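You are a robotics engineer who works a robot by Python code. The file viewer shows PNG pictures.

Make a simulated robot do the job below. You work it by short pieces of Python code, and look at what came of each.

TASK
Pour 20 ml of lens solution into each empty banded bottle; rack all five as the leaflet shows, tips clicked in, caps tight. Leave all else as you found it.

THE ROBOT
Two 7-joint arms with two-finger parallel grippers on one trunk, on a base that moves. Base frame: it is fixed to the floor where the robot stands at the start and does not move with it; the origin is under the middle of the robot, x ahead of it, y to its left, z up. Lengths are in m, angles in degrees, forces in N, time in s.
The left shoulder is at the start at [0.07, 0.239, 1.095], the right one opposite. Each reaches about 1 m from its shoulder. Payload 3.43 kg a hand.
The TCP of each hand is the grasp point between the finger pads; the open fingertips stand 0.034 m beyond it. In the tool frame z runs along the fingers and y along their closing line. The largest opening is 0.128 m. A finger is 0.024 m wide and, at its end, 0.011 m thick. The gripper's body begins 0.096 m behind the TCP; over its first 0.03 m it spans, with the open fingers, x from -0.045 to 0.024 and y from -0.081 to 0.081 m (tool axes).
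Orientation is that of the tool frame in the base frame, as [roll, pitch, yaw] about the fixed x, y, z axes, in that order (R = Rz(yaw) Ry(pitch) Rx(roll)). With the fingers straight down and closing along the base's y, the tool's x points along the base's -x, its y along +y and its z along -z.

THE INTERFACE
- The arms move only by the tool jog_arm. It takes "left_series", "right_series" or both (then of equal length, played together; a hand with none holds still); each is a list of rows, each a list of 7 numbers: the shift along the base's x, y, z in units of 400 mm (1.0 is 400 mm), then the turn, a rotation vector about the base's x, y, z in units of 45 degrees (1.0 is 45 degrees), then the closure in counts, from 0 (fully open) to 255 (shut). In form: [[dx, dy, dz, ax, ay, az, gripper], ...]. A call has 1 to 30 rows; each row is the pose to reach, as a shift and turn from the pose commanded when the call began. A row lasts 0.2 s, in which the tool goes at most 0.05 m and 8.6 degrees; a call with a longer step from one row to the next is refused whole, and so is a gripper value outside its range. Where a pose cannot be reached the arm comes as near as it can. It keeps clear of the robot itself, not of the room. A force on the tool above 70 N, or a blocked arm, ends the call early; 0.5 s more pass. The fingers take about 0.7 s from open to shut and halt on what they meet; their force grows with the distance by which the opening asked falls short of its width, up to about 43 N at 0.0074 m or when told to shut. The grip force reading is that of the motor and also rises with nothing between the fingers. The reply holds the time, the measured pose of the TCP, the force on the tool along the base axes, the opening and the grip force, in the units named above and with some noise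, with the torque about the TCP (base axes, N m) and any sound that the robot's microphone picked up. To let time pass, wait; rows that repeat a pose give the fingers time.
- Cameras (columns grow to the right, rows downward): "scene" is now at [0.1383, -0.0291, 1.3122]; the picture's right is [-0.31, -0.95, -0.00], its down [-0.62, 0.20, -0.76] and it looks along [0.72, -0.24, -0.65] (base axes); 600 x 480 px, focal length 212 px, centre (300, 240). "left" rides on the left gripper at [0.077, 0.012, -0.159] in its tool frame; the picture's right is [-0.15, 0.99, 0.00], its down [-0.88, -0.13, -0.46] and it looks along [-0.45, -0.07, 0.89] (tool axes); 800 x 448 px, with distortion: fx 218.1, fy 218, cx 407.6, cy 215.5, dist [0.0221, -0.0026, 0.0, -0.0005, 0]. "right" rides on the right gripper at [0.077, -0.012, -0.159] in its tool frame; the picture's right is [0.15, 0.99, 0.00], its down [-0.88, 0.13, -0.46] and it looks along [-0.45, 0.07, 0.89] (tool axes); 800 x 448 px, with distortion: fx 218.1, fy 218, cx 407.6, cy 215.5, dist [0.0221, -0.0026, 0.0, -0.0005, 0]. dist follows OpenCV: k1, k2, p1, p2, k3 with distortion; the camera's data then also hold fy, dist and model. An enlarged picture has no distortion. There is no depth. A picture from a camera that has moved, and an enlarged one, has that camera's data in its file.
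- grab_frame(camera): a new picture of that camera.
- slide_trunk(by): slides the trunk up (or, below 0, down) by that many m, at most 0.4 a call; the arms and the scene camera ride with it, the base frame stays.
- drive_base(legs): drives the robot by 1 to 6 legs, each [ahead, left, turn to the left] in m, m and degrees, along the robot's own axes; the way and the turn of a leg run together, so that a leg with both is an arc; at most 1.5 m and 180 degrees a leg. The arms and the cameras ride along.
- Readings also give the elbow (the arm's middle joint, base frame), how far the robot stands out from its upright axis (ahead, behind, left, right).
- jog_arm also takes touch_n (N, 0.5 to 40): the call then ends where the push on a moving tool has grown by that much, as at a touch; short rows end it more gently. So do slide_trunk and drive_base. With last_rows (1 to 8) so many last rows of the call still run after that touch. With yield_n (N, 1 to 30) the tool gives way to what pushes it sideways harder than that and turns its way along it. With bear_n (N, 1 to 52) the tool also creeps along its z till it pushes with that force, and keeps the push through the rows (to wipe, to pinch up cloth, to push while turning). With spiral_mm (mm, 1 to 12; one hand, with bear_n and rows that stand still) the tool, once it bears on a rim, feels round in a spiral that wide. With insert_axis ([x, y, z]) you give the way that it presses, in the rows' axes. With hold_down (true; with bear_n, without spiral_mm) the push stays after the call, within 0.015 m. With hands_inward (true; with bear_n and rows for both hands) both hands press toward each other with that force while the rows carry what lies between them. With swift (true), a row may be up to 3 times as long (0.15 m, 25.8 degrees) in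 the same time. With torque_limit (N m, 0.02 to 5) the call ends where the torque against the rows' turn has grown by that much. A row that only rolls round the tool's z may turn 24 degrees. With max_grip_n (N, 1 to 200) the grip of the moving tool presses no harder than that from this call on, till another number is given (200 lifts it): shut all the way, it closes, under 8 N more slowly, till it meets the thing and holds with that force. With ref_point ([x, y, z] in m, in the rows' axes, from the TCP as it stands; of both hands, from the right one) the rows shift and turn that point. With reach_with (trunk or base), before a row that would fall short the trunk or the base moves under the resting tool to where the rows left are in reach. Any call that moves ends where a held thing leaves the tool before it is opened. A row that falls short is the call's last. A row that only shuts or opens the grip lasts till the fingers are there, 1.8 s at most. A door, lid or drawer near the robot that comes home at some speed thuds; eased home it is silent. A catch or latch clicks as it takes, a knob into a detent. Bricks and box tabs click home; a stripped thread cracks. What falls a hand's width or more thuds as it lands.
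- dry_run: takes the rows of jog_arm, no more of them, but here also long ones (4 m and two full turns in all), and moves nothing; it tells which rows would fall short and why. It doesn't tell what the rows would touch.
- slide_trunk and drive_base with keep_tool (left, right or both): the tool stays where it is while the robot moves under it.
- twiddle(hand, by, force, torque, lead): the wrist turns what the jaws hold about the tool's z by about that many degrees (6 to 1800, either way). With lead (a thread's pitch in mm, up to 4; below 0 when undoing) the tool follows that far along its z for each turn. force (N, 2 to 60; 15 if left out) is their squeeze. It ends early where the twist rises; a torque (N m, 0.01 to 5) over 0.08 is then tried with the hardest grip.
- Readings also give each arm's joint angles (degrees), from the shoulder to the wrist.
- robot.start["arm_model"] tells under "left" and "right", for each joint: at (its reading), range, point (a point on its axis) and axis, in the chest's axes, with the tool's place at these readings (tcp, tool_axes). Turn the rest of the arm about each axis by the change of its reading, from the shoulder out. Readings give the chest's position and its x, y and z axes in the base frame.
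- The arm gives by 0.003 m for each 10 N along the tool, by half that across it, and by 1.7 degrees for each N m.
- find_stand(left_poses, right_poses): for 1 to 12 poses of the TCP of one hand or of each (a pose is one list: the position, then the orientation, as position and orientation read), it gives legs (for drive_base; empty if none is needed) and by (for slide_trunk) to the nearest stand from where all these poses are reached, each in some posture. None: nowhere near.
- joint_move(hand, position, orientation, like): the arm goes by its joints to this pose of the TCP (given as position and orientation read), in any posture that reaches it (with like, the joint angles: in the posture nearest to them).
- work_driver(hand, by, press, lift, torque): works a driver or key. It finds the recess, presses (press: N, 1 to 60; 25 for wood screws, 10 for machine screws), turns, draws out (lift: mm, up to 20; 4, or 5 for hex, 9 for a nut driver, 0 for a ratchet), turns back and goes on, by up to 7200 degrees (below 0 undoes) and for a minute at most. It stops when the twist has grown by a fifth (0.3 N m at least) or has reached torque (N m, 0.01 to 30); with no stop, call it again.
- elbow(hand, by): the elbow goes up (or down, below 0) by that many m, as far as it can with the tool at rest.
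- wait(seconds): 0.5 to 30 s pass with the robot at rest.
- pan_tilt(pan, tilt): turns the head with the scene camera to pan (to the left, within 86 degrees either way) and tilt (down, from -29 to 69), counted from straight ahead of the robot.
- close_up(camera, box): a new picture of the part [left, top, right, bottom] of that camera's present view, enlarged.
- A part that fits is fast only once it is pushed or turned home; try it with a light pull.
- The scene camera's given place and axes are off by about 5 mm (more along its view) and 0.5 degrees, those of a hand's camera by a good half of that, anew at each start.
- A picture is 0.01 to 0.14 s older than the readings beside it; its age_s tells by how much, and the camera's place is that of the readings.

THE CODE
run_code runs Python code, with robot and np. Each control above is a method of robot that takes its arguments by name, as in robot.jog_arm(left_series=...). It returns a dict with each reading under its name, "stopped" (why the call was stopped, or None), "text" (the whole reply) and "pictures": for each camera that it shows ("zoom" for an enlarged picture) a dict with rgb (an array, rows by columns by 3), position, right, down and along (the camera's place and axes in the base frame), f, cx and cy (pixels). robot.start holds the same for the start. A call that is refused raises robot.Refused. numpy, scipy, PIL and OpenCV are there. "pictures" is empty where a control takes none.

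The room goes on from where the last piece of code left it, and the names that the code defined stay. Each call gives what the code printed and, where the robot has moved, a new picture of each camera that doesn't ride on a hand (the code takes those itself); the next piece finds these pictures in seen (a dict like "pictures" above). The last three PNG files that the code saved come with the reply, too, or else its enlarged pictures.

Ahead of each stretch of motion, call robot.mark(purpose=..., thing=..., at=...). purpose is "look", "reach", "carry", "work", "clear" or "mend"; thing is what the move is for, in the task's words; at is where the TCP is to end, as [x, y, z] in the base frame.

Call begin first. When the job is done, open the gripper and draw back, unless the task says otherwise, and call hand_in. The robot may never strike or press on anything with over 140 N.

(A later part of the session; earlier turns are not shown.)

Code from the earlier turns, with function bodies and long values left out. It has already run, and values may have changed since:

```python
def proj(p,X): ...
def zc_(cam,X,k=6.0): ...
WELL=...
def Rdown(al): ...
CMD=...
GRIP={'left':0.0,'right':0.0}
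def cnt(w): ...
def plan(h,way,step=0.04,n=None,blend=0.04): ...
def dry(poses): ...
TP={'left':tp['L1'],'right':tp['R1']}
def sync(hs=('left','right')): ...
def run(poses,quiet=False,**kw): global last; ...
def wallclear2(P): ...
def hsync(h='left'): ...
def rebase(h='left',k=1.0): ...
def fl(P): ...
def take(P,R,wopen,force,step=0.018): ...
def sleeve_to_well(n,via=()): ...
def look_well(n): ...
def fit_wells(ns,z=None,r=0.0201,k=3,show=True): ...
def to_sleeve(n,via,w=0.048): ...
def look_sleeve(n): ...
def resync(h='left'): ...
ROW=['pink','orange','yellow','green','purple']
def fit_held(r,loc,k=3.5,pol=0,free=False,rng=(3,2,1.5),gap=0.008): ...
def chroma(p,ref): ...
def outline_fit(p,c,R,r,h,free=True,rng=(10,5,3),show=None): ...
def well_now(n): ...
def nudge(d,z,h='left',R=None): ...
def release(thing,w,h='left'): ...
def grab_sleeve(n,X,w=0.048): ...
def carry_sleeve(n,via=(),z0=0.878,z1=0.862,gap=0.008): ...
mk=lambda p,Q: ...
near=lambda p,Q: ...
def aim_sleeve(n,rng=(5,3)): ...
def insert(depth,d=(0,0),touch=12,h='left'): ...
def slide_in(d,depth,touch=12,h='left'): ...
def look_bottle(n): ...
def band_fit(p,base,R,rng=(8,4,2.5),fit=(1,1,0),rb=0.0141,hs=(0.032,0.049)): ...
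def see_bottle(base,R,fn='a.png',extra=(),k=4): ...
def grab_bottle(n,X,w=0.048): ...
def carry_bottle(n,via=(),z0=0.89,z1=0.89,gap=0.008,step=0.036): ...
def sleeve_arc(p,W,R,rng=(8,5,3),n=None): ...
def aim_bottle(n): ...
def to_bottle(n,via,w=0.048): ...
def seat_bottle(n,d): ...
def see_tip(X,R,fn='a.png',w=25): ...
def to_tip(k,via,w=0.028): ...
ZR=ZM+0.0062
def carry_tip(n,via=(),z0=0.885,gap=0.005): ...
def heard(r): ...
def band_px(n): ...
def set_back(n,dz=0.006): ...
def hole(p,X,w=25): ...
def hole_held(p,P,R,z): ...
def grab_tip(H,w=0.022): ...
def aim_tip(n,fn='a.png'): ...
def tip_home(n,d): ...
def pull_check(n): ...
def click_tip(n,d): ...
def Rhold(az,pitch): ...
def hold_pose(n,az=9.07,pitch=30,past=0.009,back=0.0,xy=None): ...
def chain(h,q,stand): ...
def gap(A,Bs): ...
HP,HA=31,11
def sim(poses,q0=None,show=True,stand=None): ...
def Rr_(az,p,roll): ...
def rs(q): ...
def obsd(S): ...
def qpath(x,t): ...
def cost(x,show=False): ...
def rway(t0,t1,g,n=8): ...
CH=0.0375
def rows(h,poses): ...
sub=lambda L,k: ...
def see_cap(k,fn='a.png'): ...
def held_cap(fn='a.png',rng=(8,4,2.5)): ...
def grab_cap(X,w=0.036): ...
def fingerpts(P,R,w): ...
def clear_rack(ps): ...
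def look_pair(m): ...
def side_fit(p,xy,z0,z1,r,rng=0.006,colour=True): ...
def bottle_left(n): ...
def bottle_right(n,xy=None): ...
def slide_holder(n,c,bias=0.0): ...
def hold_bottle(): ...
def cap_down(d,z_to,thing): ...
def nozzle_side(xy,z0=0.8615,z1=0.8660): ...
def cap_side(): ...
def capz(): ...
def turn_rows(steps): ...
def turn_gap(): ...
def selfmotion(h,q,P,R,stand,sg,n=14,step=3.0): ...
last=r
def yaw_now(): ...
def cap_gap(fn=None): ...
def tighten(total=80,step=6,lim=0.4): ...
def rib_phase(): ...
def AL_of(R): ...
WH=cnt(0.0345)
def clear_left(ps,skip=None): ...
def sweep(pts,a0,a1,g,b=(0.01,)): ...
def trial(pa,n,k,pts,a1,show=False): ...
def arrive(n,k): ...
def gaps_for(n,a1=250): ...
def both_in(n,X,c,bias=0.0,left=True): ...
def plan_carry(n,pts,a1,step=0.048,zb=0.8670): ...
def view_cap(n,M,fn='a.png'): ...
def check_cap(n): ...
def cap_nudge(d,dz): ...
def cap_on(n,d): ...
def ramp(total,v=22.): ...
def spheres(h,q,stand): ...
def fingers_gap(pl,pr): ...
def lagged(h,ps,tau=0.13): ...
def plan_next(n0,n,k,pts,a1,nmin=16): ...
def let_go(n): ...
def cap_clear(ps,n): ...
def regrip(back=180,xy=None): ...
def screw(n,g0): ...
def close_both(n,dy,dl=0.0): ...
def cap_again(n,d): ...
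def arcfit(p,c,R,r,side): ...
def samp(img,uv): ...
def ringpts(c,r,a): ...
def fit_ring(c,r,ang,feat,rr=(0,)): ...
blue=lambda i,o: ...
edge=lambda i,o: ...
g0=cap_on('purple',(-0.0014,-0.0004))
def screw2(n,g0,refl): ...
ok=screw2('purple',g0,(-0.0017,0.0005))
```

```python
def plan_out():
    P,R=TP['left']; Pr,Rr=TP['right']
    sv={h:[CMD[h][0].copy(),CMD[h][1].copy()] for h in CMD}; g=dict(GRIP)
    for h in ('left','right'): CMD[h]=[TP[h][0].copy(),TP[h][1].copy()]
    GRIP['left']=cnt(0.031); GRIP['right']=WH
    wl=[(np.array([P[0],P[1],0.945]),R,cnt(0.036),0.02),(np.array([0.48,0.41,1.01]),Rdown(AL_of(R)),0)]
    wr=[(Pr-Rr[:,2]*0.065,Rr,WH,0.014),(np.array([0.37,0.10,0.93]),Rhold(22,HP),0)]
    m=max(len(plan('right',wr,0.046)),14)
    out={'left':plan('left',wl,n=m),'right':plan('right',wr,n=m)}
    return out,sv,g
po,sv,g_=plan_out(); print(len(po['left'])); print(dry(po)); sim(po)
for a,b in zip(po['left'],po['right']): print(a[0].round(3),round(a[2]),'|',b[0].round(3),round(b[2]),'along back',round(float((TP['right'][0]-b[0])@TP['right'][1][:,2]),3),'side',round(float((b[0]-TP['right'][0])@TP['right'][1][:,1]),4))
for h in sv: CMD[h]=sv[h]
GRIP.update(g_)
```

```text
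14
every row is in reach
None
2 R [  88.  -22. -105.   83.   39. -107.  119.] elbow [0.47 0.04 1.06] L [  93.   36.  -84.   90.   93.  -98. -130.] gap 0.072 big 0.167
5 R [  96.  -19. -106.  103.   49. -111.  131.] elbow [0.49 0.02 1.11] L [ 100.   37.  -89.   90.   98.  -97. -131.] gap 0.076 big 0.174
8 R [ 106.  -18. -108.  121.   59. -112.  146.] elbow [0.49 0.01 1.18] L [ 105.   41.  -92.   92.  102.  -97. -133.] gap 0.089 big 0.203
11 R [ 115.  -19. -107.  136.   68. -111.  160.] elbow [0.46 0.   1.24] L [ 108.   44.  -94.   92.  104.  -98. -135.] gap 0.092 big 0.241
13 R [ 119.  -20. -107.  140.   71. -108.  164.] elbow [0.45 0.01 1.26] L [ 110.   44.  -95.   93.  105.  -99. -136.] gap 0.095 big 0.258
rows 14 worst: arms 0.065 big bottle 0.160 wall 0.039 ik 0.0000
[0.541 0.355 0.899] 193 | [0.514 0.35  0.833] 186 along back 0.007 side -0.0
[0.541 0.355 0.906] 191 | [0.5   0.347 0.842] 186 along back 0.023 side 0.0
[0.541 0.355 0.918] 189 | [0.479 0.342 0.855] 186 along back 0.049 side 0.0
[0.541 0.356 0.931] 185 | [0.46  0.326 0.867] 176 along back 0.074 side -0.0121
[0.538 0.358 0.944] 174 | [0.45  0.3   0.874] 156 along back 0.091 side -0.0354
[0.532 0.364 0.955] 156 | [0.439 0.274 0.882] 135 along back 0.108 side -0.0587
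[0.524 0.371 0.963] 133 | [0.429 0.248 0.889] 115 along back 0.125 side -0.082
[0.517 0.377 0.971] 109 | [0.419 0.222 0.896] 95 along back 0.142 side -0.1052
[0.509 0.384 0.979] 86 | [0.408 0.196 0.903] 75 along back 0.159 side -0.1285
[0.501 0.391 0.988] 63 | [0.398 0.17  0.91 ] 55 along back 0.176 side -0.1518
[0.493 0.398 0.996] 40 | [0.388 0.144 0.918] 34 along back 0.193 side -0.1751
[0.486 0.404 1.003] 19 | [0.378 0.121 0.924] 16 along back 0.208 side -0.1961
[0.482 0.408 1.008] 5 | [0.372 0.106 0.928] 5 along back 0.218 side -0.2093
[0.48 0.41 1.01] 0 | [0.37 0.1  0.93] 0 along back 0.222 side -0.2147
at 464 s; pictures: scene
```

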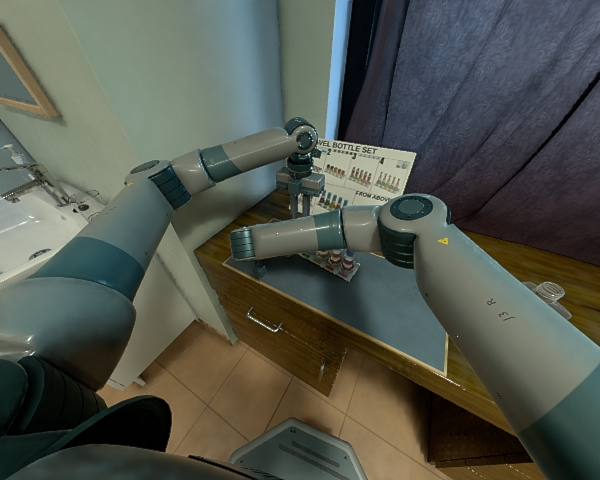

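```python
def plan_out(Pe,az,pit):
    P,R=TP['left']; Pr,Rr=TP['right']
    sv={h:[CMD[h][0].copy(),CMD[h][1].copy()] for h in CMD}; g=dict(GRIP)
    for h in ('left','right'): CMD[h]=[TP[h][0].copy(),TP[h][1].copy()]
    GRIP['left']=cnt(0.031); GRIP['right']=WH
    wl=[(np.array([P[0],P[1],0.945]),R,cnt(0.036),0.02),(np.array([0.50,0.40,1.0]),Rdown(AL_of(R)),0)]
    wr=[(Pr-Rr[:,2]*0.065,Rr,WH,0.014),(np.array(Pe),Rhold(az,pit),0)]
    m=max(len(plan('right',wr,0.046)),14)
    out={'left':plan('left',wl,n=m),'right':plan('right',wr,n=m)}
    d=dry(out)
    for h in sv: CMD[h]=sv[h]
    GRIP.update(g)
    return out
for Pe,az,pit in [((0.44,0.05,0.92),20,55),((0.44,0.02,0.90),35,60),((0.46,0.0,0.90),25,50),((0.43,0.08,0.90),30,65)]:
    po=plan_out(Pe,az,pit); q=sim(po,show=False); st=(0.0439,-0.1212,25.9,last['chest position'][2]-1.0935)
    pr,Rr,pts=chain('right',q['right'],st); print(Pe,az,pit,len(po['left']),q['right'].round(0),'elbow',pts[3].round(2),'wrist',pts[5].round(2))
```

```text
every row is in reach
rows 14 worst: arms 0.067 big bottle 0.136 wall 0.042 ik 0.0000
(0.44, 0.05, 0.92) 20 55 14 [ 113.    8. -102.  141.   74.  -93.  139.] elbow [ 0.58 -0.16  1.24] wrist [0.31 0.   1.11]
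right hand would fall short: row 13, 14 (row 13: joint 4 at its end (1 is at the shoulder); short by 0.018 m and 2.0 degrees; the last pose is in reach with the trunk moved by -0.1 m; with reach_with the robot looks for a place from which the rows are in reach)
rows 14 worst: arms 0.066 big bottle 0.122 wall 0.042 ik 0.0360
(0.44, 0.02, 0.9) 35 60 14 [ 113.   16. -105.  140.   75.  -81.  118.] elbow [ 0.6  -0.21  1.24] wrist [ 0.36 -0.01  1.11]
right hand would fall short: row 12, 13, 14 (row 12: joint 4 at its end (1 is at the shoulder); short by 0.021 m and 1.0 degrees; the last pose is in reach with the trunk moved by -0.2 m; with reach_with the robot looks for a place from which the rows are in reach)
rows 14 worst: arms 0.064 big bottle 0.124 wall 0.042 ik 0.0442
(0.46, 0.0, 0.9) 25 50 14 [ 116.   11. -111.  143.   68.  -88.  136.] elbow [ 0.58 -0.18  1.25] wrist [ 0.34 -0.01  1.09]
every row is in reach
rows 14 worst: arms 0.067 big bottle 0.127 wall 0.042 ik 0.0000
(0.43, 0.08, 0.9) 30 65 14 [107.  11. -98. 135.  76. -87. 122.] elbow [ 0.6  -0.17  1.2 ] wrist [0.34 0.03 1.11]
at 464 s; pictures: scene
```

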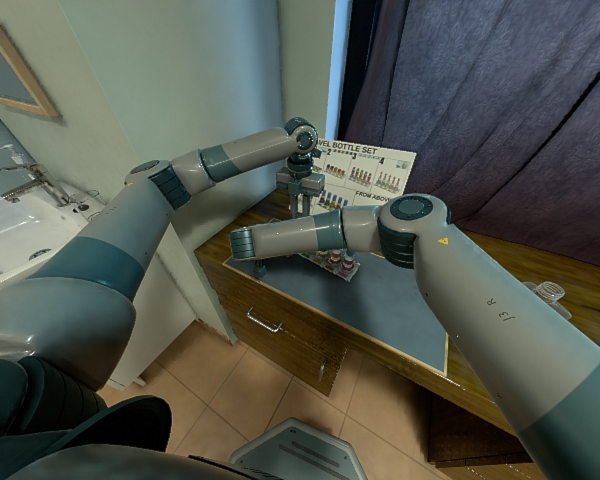

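```python
for Pe,az,pit in [((0.39,0.25,0.91),14,35),((0.38,0.24,0.91),20,38)]:
    po=plan_out(Pe,az,pit); q=sim(po,show=False)
    pr,Rr,pts=chain('right',q['right'],st); print(Pe,az,pit,len(po['left']),q['right'].round(0),'elbow',pts[3].round(2),'wrist',pts[5].round(2),'left',q['left'].round(0))
for a,b in zip(po['left'],po['right']): print(a[0].round(3),round(a[2]),'|',b[0].round(3),round(b[2]),'along back',round(float((TP['right'][0]-b[0])@TP['right'][1][:,2]),3),'side',round(float((b[0]-TP['right'][0])@TP['right'][1][:,1]),4))
```

```text
every row is in reach
rows 14 worst: arms 0.051 big bottle 0.158 wall 0.042 ik 0.0000
(0.39, 0.25, 0.91) 14 35 14 [ 107.  -23. -105.  108.   64. -108.  141.] elbow [0.46 0.03 1.18] wrist [0.2  0.2  1.05] left [ 108.   42.  -95.   91.  104.  -98. -136.]
every row is in reach
rows 14 worst: arms 0.057 big bottle 0.158 wall 0.042 ik 0.0000
(0.38, 0.24, 0.91) 20 38 14 [ 107.  -20. -103.  113.   63. -105.  138.] elbow [0.47 0.02 1.19] wrist [0.21 0.18 1.06] left [ 108.   42.  -95.   91.  104.  -98. -136.]
[0.541 0.355 0.898] 193 | [0.516 0.35  0.832] 186 along back 0.004 side 0.0
[0.541 0.355 0.905] 191 | [0.508 0.349 0.837] 186 along back 0.014 side 0.0
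[0.541 0.355 0.915] 189 | [0.494 0.346 0.845] 186 along back 0.03 side -0.0
[0.541 0.355 0.926] 187 | [0.479 0.343 0.855] 186 along back 0.048 side -0.0
[0.54  0.357 0.937] 180 | [0.465 0.337 0.863] 181 along back 0.066 side -0.0025
[0.537 0.36  0.948] 166 | [0.453 0.325 0.87 ] 160 along back 0.081 side -0.0113
[0.533 0.365 0.957] 144 | [0.442 0.313 0.876] 136 along back 0.095 side -0.0215
[0.527 0.371 0.964] 119 | [0.431 0.3   0.882] 112 along back 0.11 side -0.0317
[0.521 0.377 0.972] 94 | [0.42  0.287 0.888] 88 along back 0.124 side -0.042
[0.515 0.383 0.979] 68 | [0.409 0.274 0.894] 64 along back 0.139 side -0.0522
[0.51  0.39  0.987] 43 | [0.399 0.262 0.9  ] 41 along back 0.153 side -0.0624
[0.505 0.395 0.994] 20 | [0.389 0.25  0.905] 19 along back 0.167 side -0.0716
[0.501 0.399 0.998] 6 | [0.383 0.243 0.909] 6 along back 0.175 side -0.0774
[0.5 0.4 1. ] 0 | [0.38 0.24 0.91] 0 along back 0.178 side -0.0798
at 464 s; pictures: scene
```

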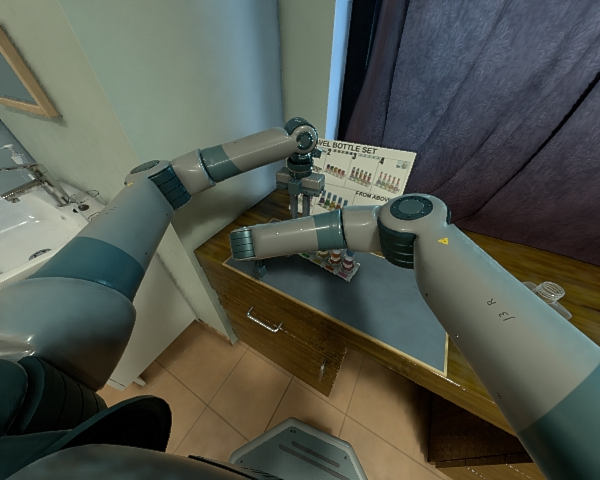

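```python
let_go('purple')
po=plan_out((0.38,0.24,0.91),20,38)
robot.mark(purpose='clear',thing='finished rack of five bottles',at=fl(po['left'][-1][0]))
r=run(po); print(heard(r)); sync()
from PIL import Image
Xm=np.array([*WELL['yellow'],0.825])
q=zc_('right',Xm,3.0); Image.fromarray(q['rgb'][::-1,::-1].copy()).resize((1600,896),Image.LANCZOS).save('a.png')
pl=robot.grab_frame(camera='left')['pictures']['left']; Image.fromarray(pl['rgb']).resize((1600,896),Image.LANCZOS).save('b.png')
```

```text
left TP [0.5416 0.355  0.895 ] minus cmd mm [ 0.2 -0.5 -0.6] deg [-0.01  0.11  0.65]
right TP [0.5193 0.3516 0.8298] minus cmd mm [-0.4  0.5  0. ] deg [-0.11  0.03 -0.63]
every row is in reach
t 467.7
 left P [0.5014 0.4011 1.0005] dP(mm) [1.4 1.1 0.5] dR [-0.1  0.1  0.1] F [0.1, 0.6, 0.7] T [0.0, 0.01, 0.01] w 0.1253 gf 0.1 q [102, 42, -83, 90, 99, -104, -134] elbow uvz [0.32 0.43 1.15]
 right P [0.3805 0.2396 0.9095] dP(mm) [ 0.5 -0.4 -0.5] dR [ 0.1 -0.2  0.2] F [0.1, 0.5, 0.5] T [0.0, 0.0, -0.02] w 0.1281 gf 0.1 q [108, -20, -103, 113, 63, -106, 138] elbow uvz [ 0.46 -0.11  1.19]
[]
left TP [0.5008 0.4005 1.0013] minus cmd mm [0.8 0.5 1.3] deg [-0.15  0.01  0.04]
right TP [0.3789 0.2397 0.9097] minus cmd mm [-1.1 -0.3 -0.3] deg [ 0.09 -0.07  0.18]
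at 468 s; pictures: scene, a.png, b.png
```

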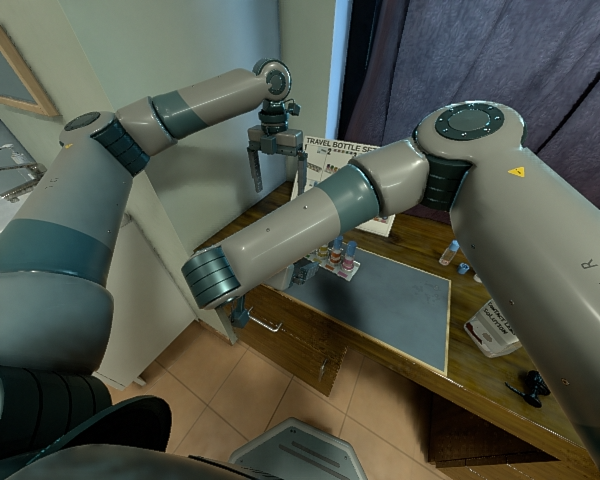

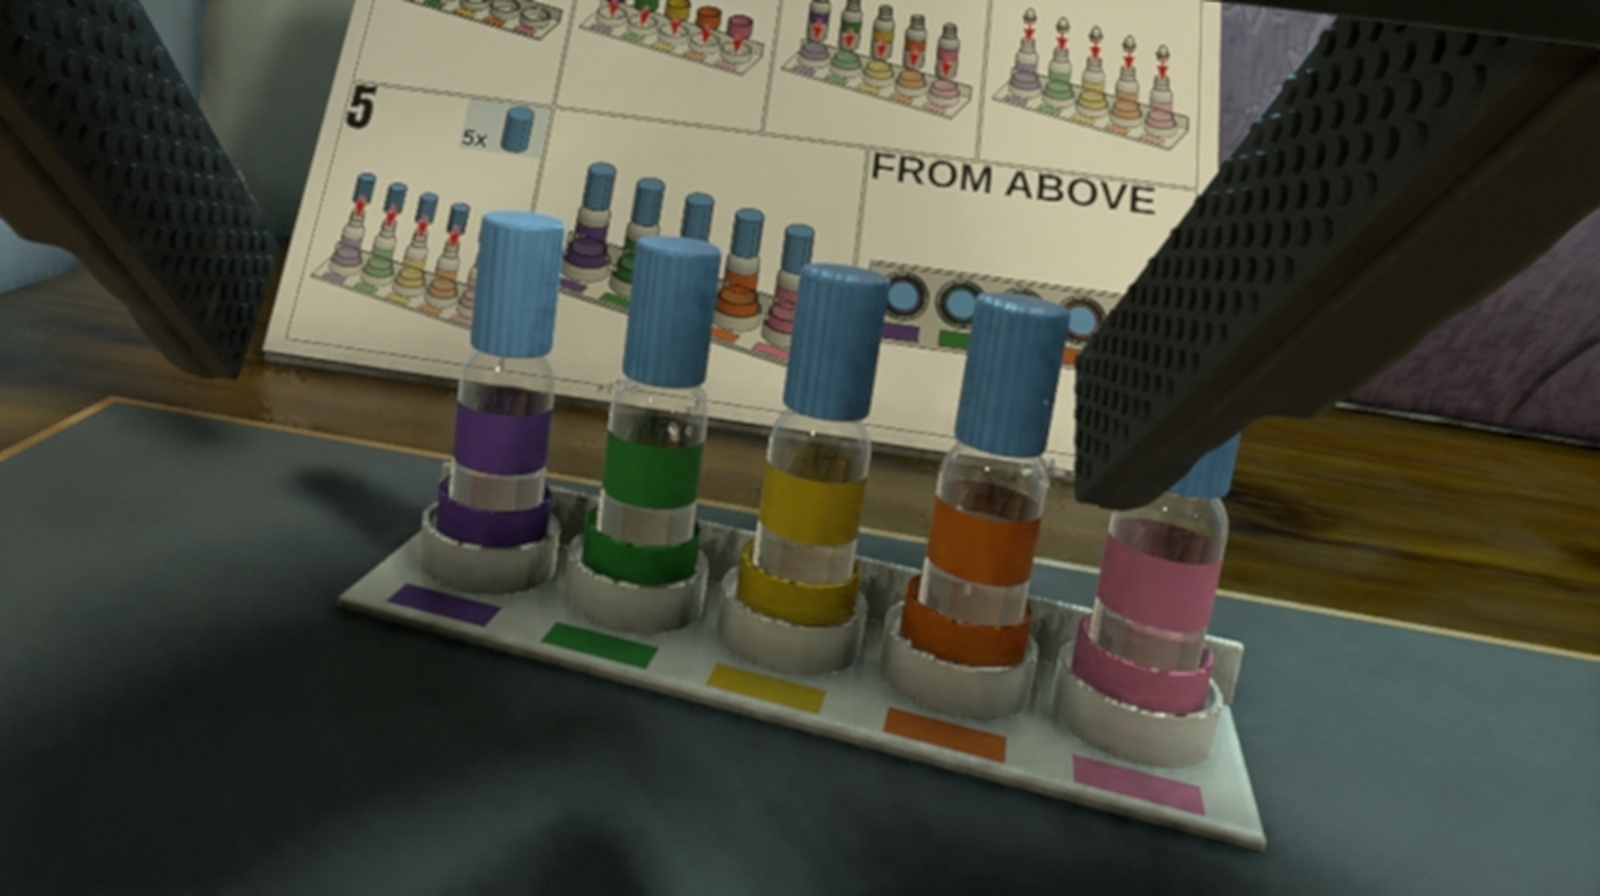

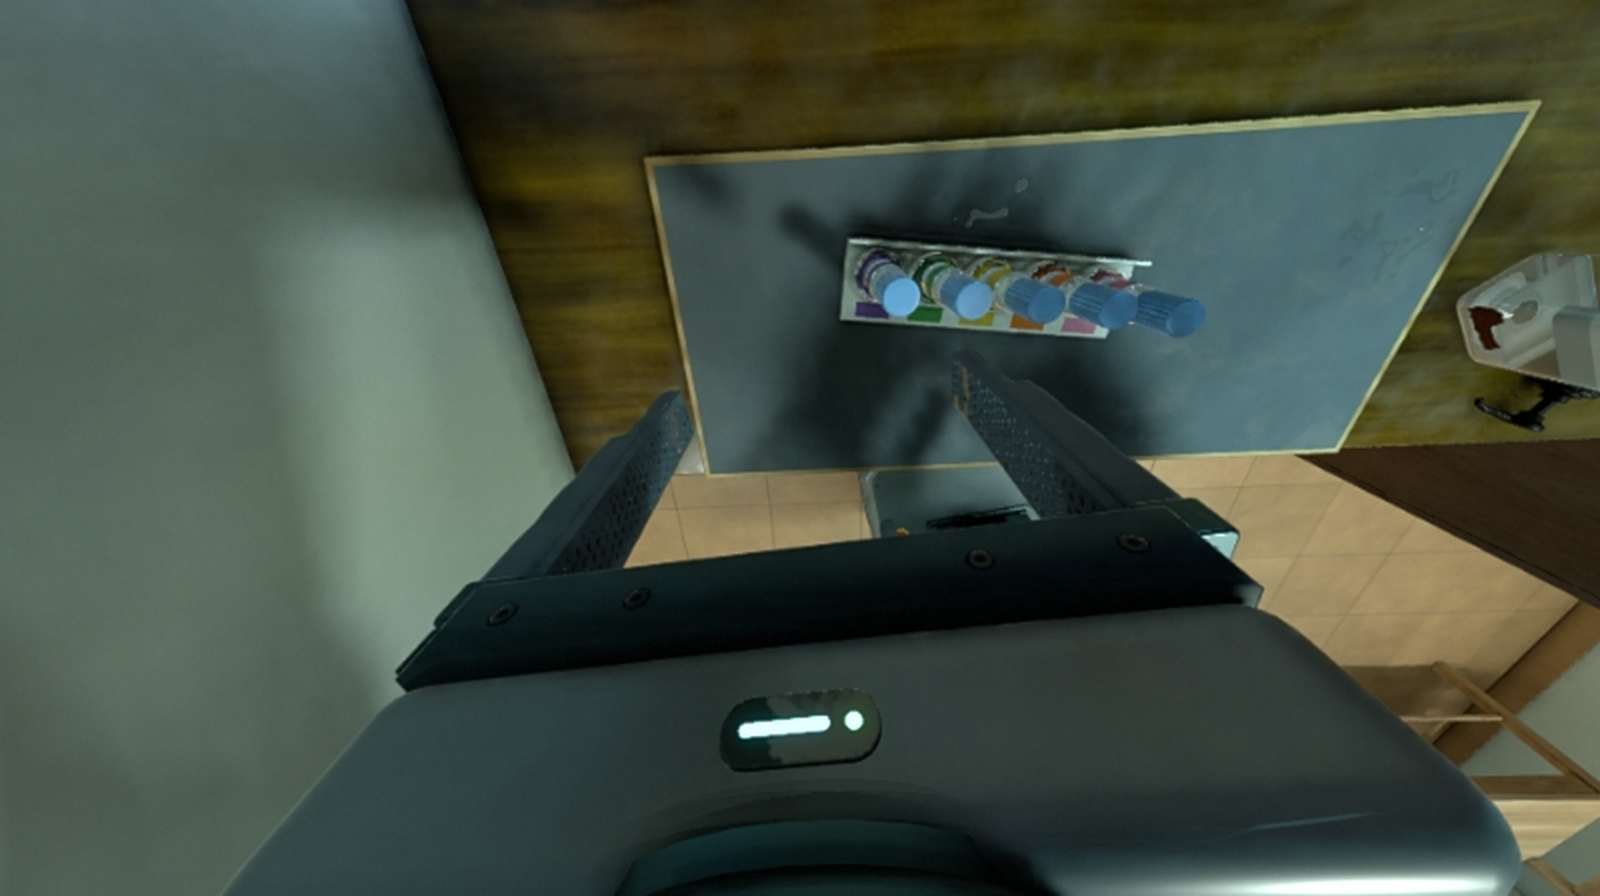

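```python
from PIL import ImageDraw
q=zc_('right',Xm,3.0); im_=Image.fromarray(q['rgb']).resize((1600,896),Image.LANCZOS); d=ImageDraw.Draw(im_)
for n in ROW:
    for z,rad,col in ((0.8770,0.012,'red'),(0.8770-CH,0.012,'lime'),(ZR+0.032,0.0141,'cyan')):
        for a in np.linspace(0,2*np.pi,28,endpoint=False):
            u=proj(q,np.array([WELL[n][0]+rad*np.cos(a),WELL[n][1]+rad*np.sin(a),z]))*2+0.5; d.ellipse([u[0]-1,u[1]-1,u[0]+1,u[1]+1],fill=col)
im_.rotate(180).save('a.png')
s0=robot.start['pictures']['scene']; s1=robot.grab_frame(camera='scene')['pictures']['scene']
# warp the start picture onto the present view through the desk plane
def to_plane(pic,z=0.767):
    xs=np.linspace(0.95,0.40,660); ys=np.linspace(0.60,-0.45,1260); Y,X_=np.meshgrid(ys,xs); Pw=np.stack([X_,Y,np.full_like(X_,z)],-1)-np.array(pic['position'])
    w=Pw@np.array(pic['along']); u=pic['cx']+pic['f']*(Pw@np.array(pic['right']))/w; v=pic['cy']+pic['f']*(Pw@np.array(pic['down']))/w
    import cv2; return cv2.remap(pic['rgb'],u.astype('f'),v.astype('f'),cv2.INTER_CUBIC)
Image.fromarray(np.vstack([to_plane(s0),to_plane(s1)])).save('b.png')
```

```text
at 468 s; pictures: a.png, b.png
```

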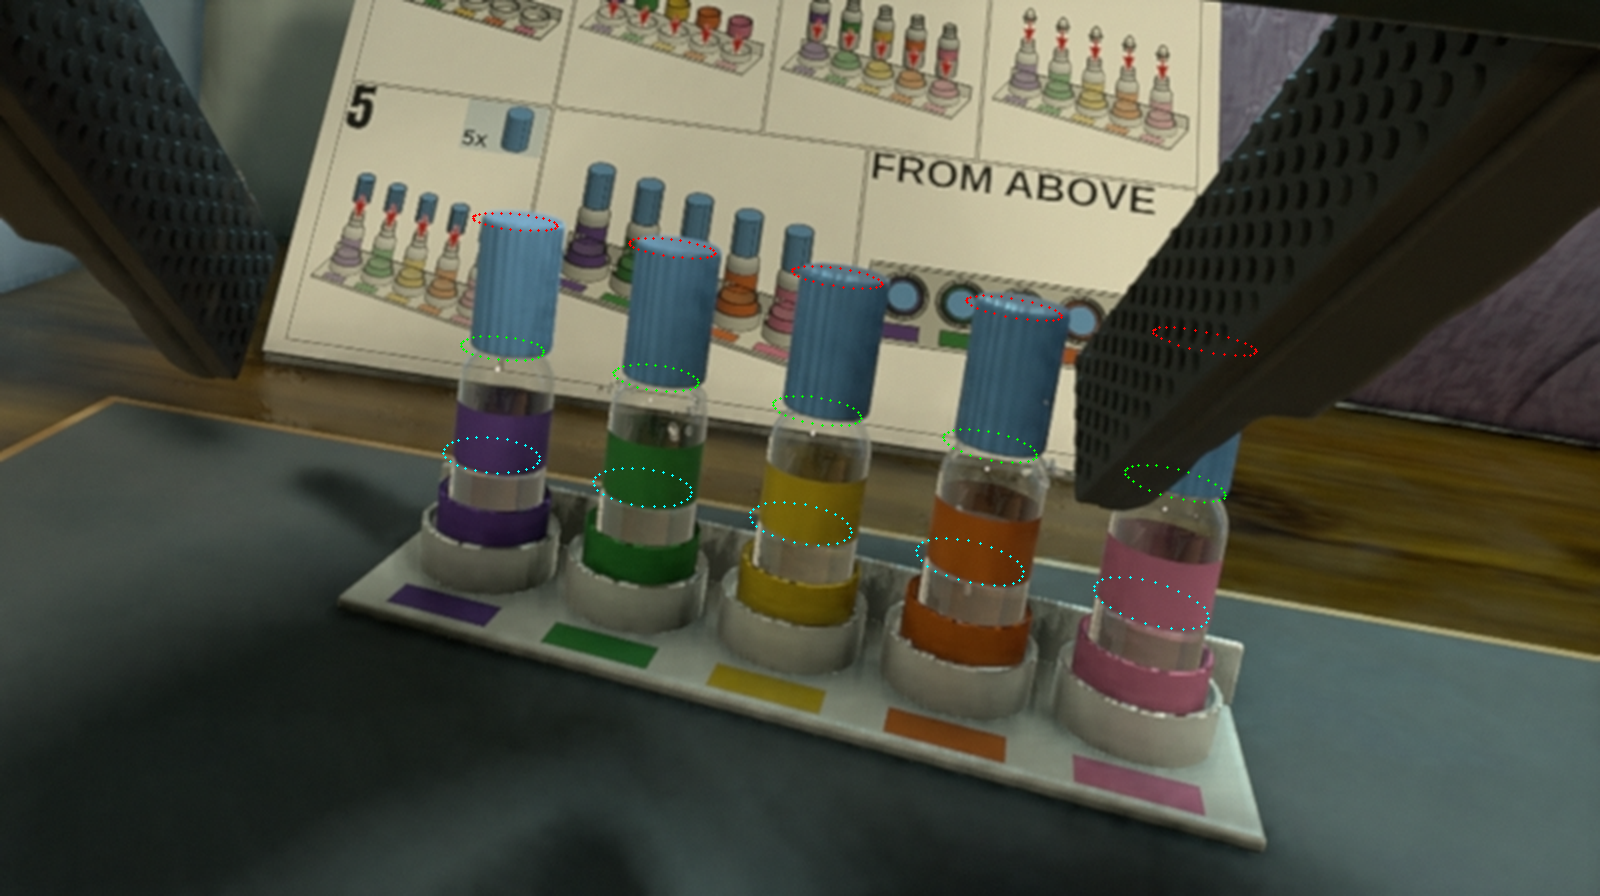

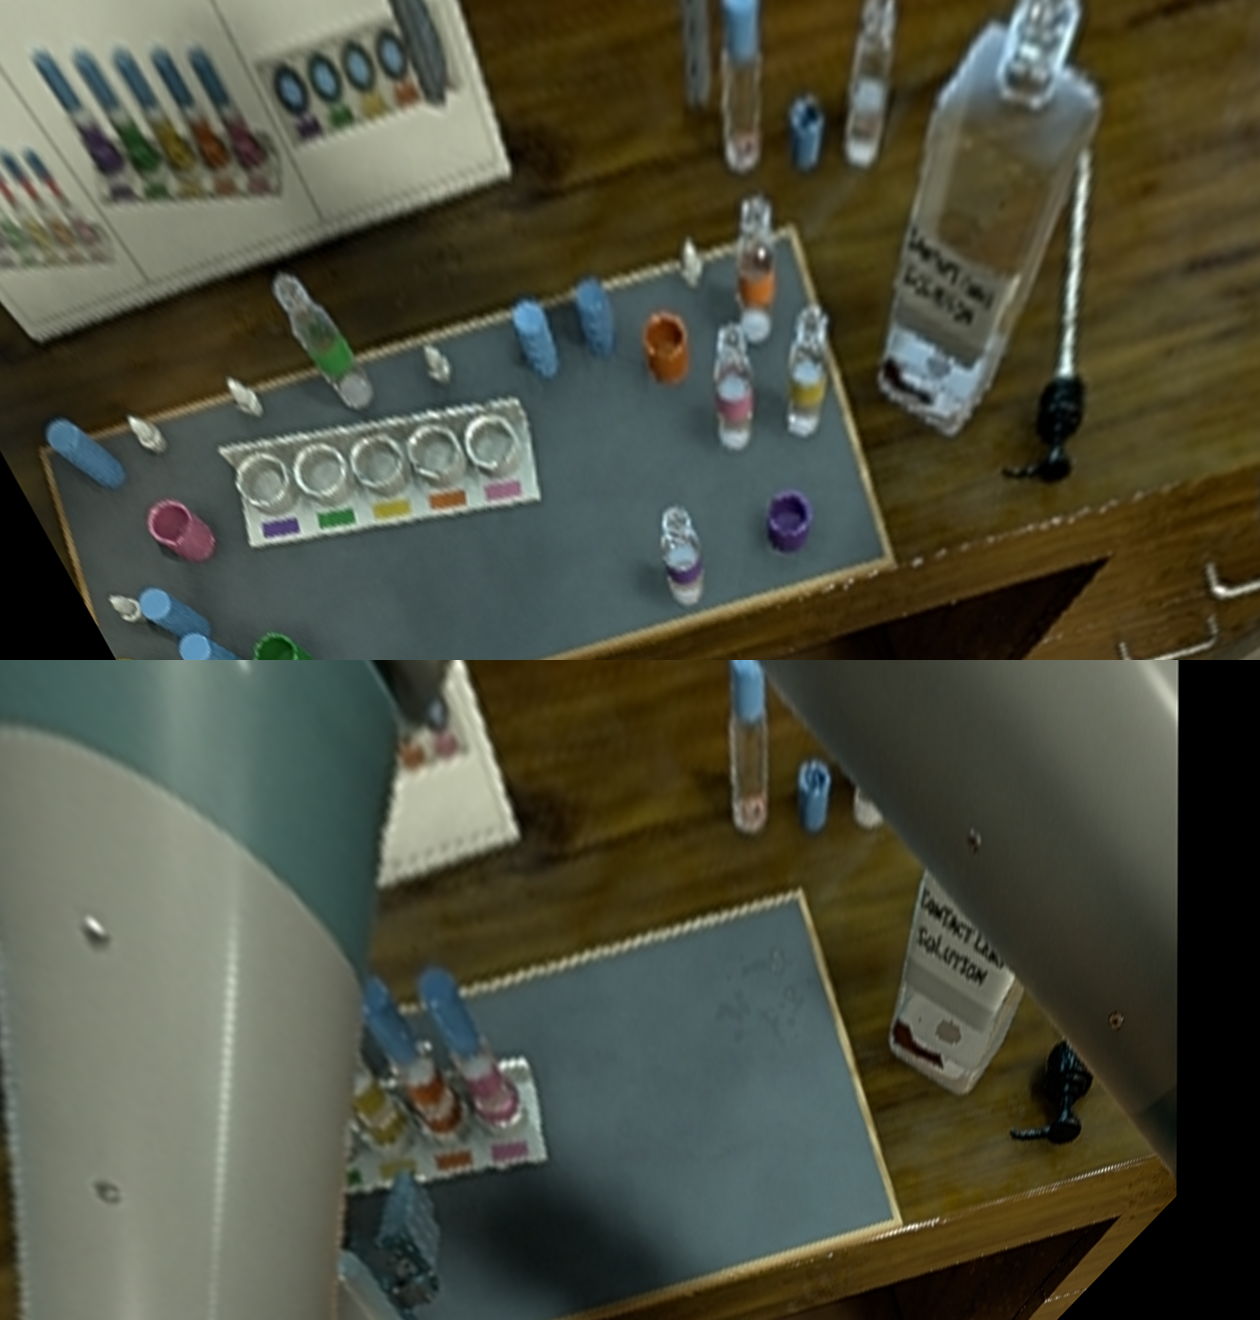

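Request:
hand_in()

```text
Handed in.
```

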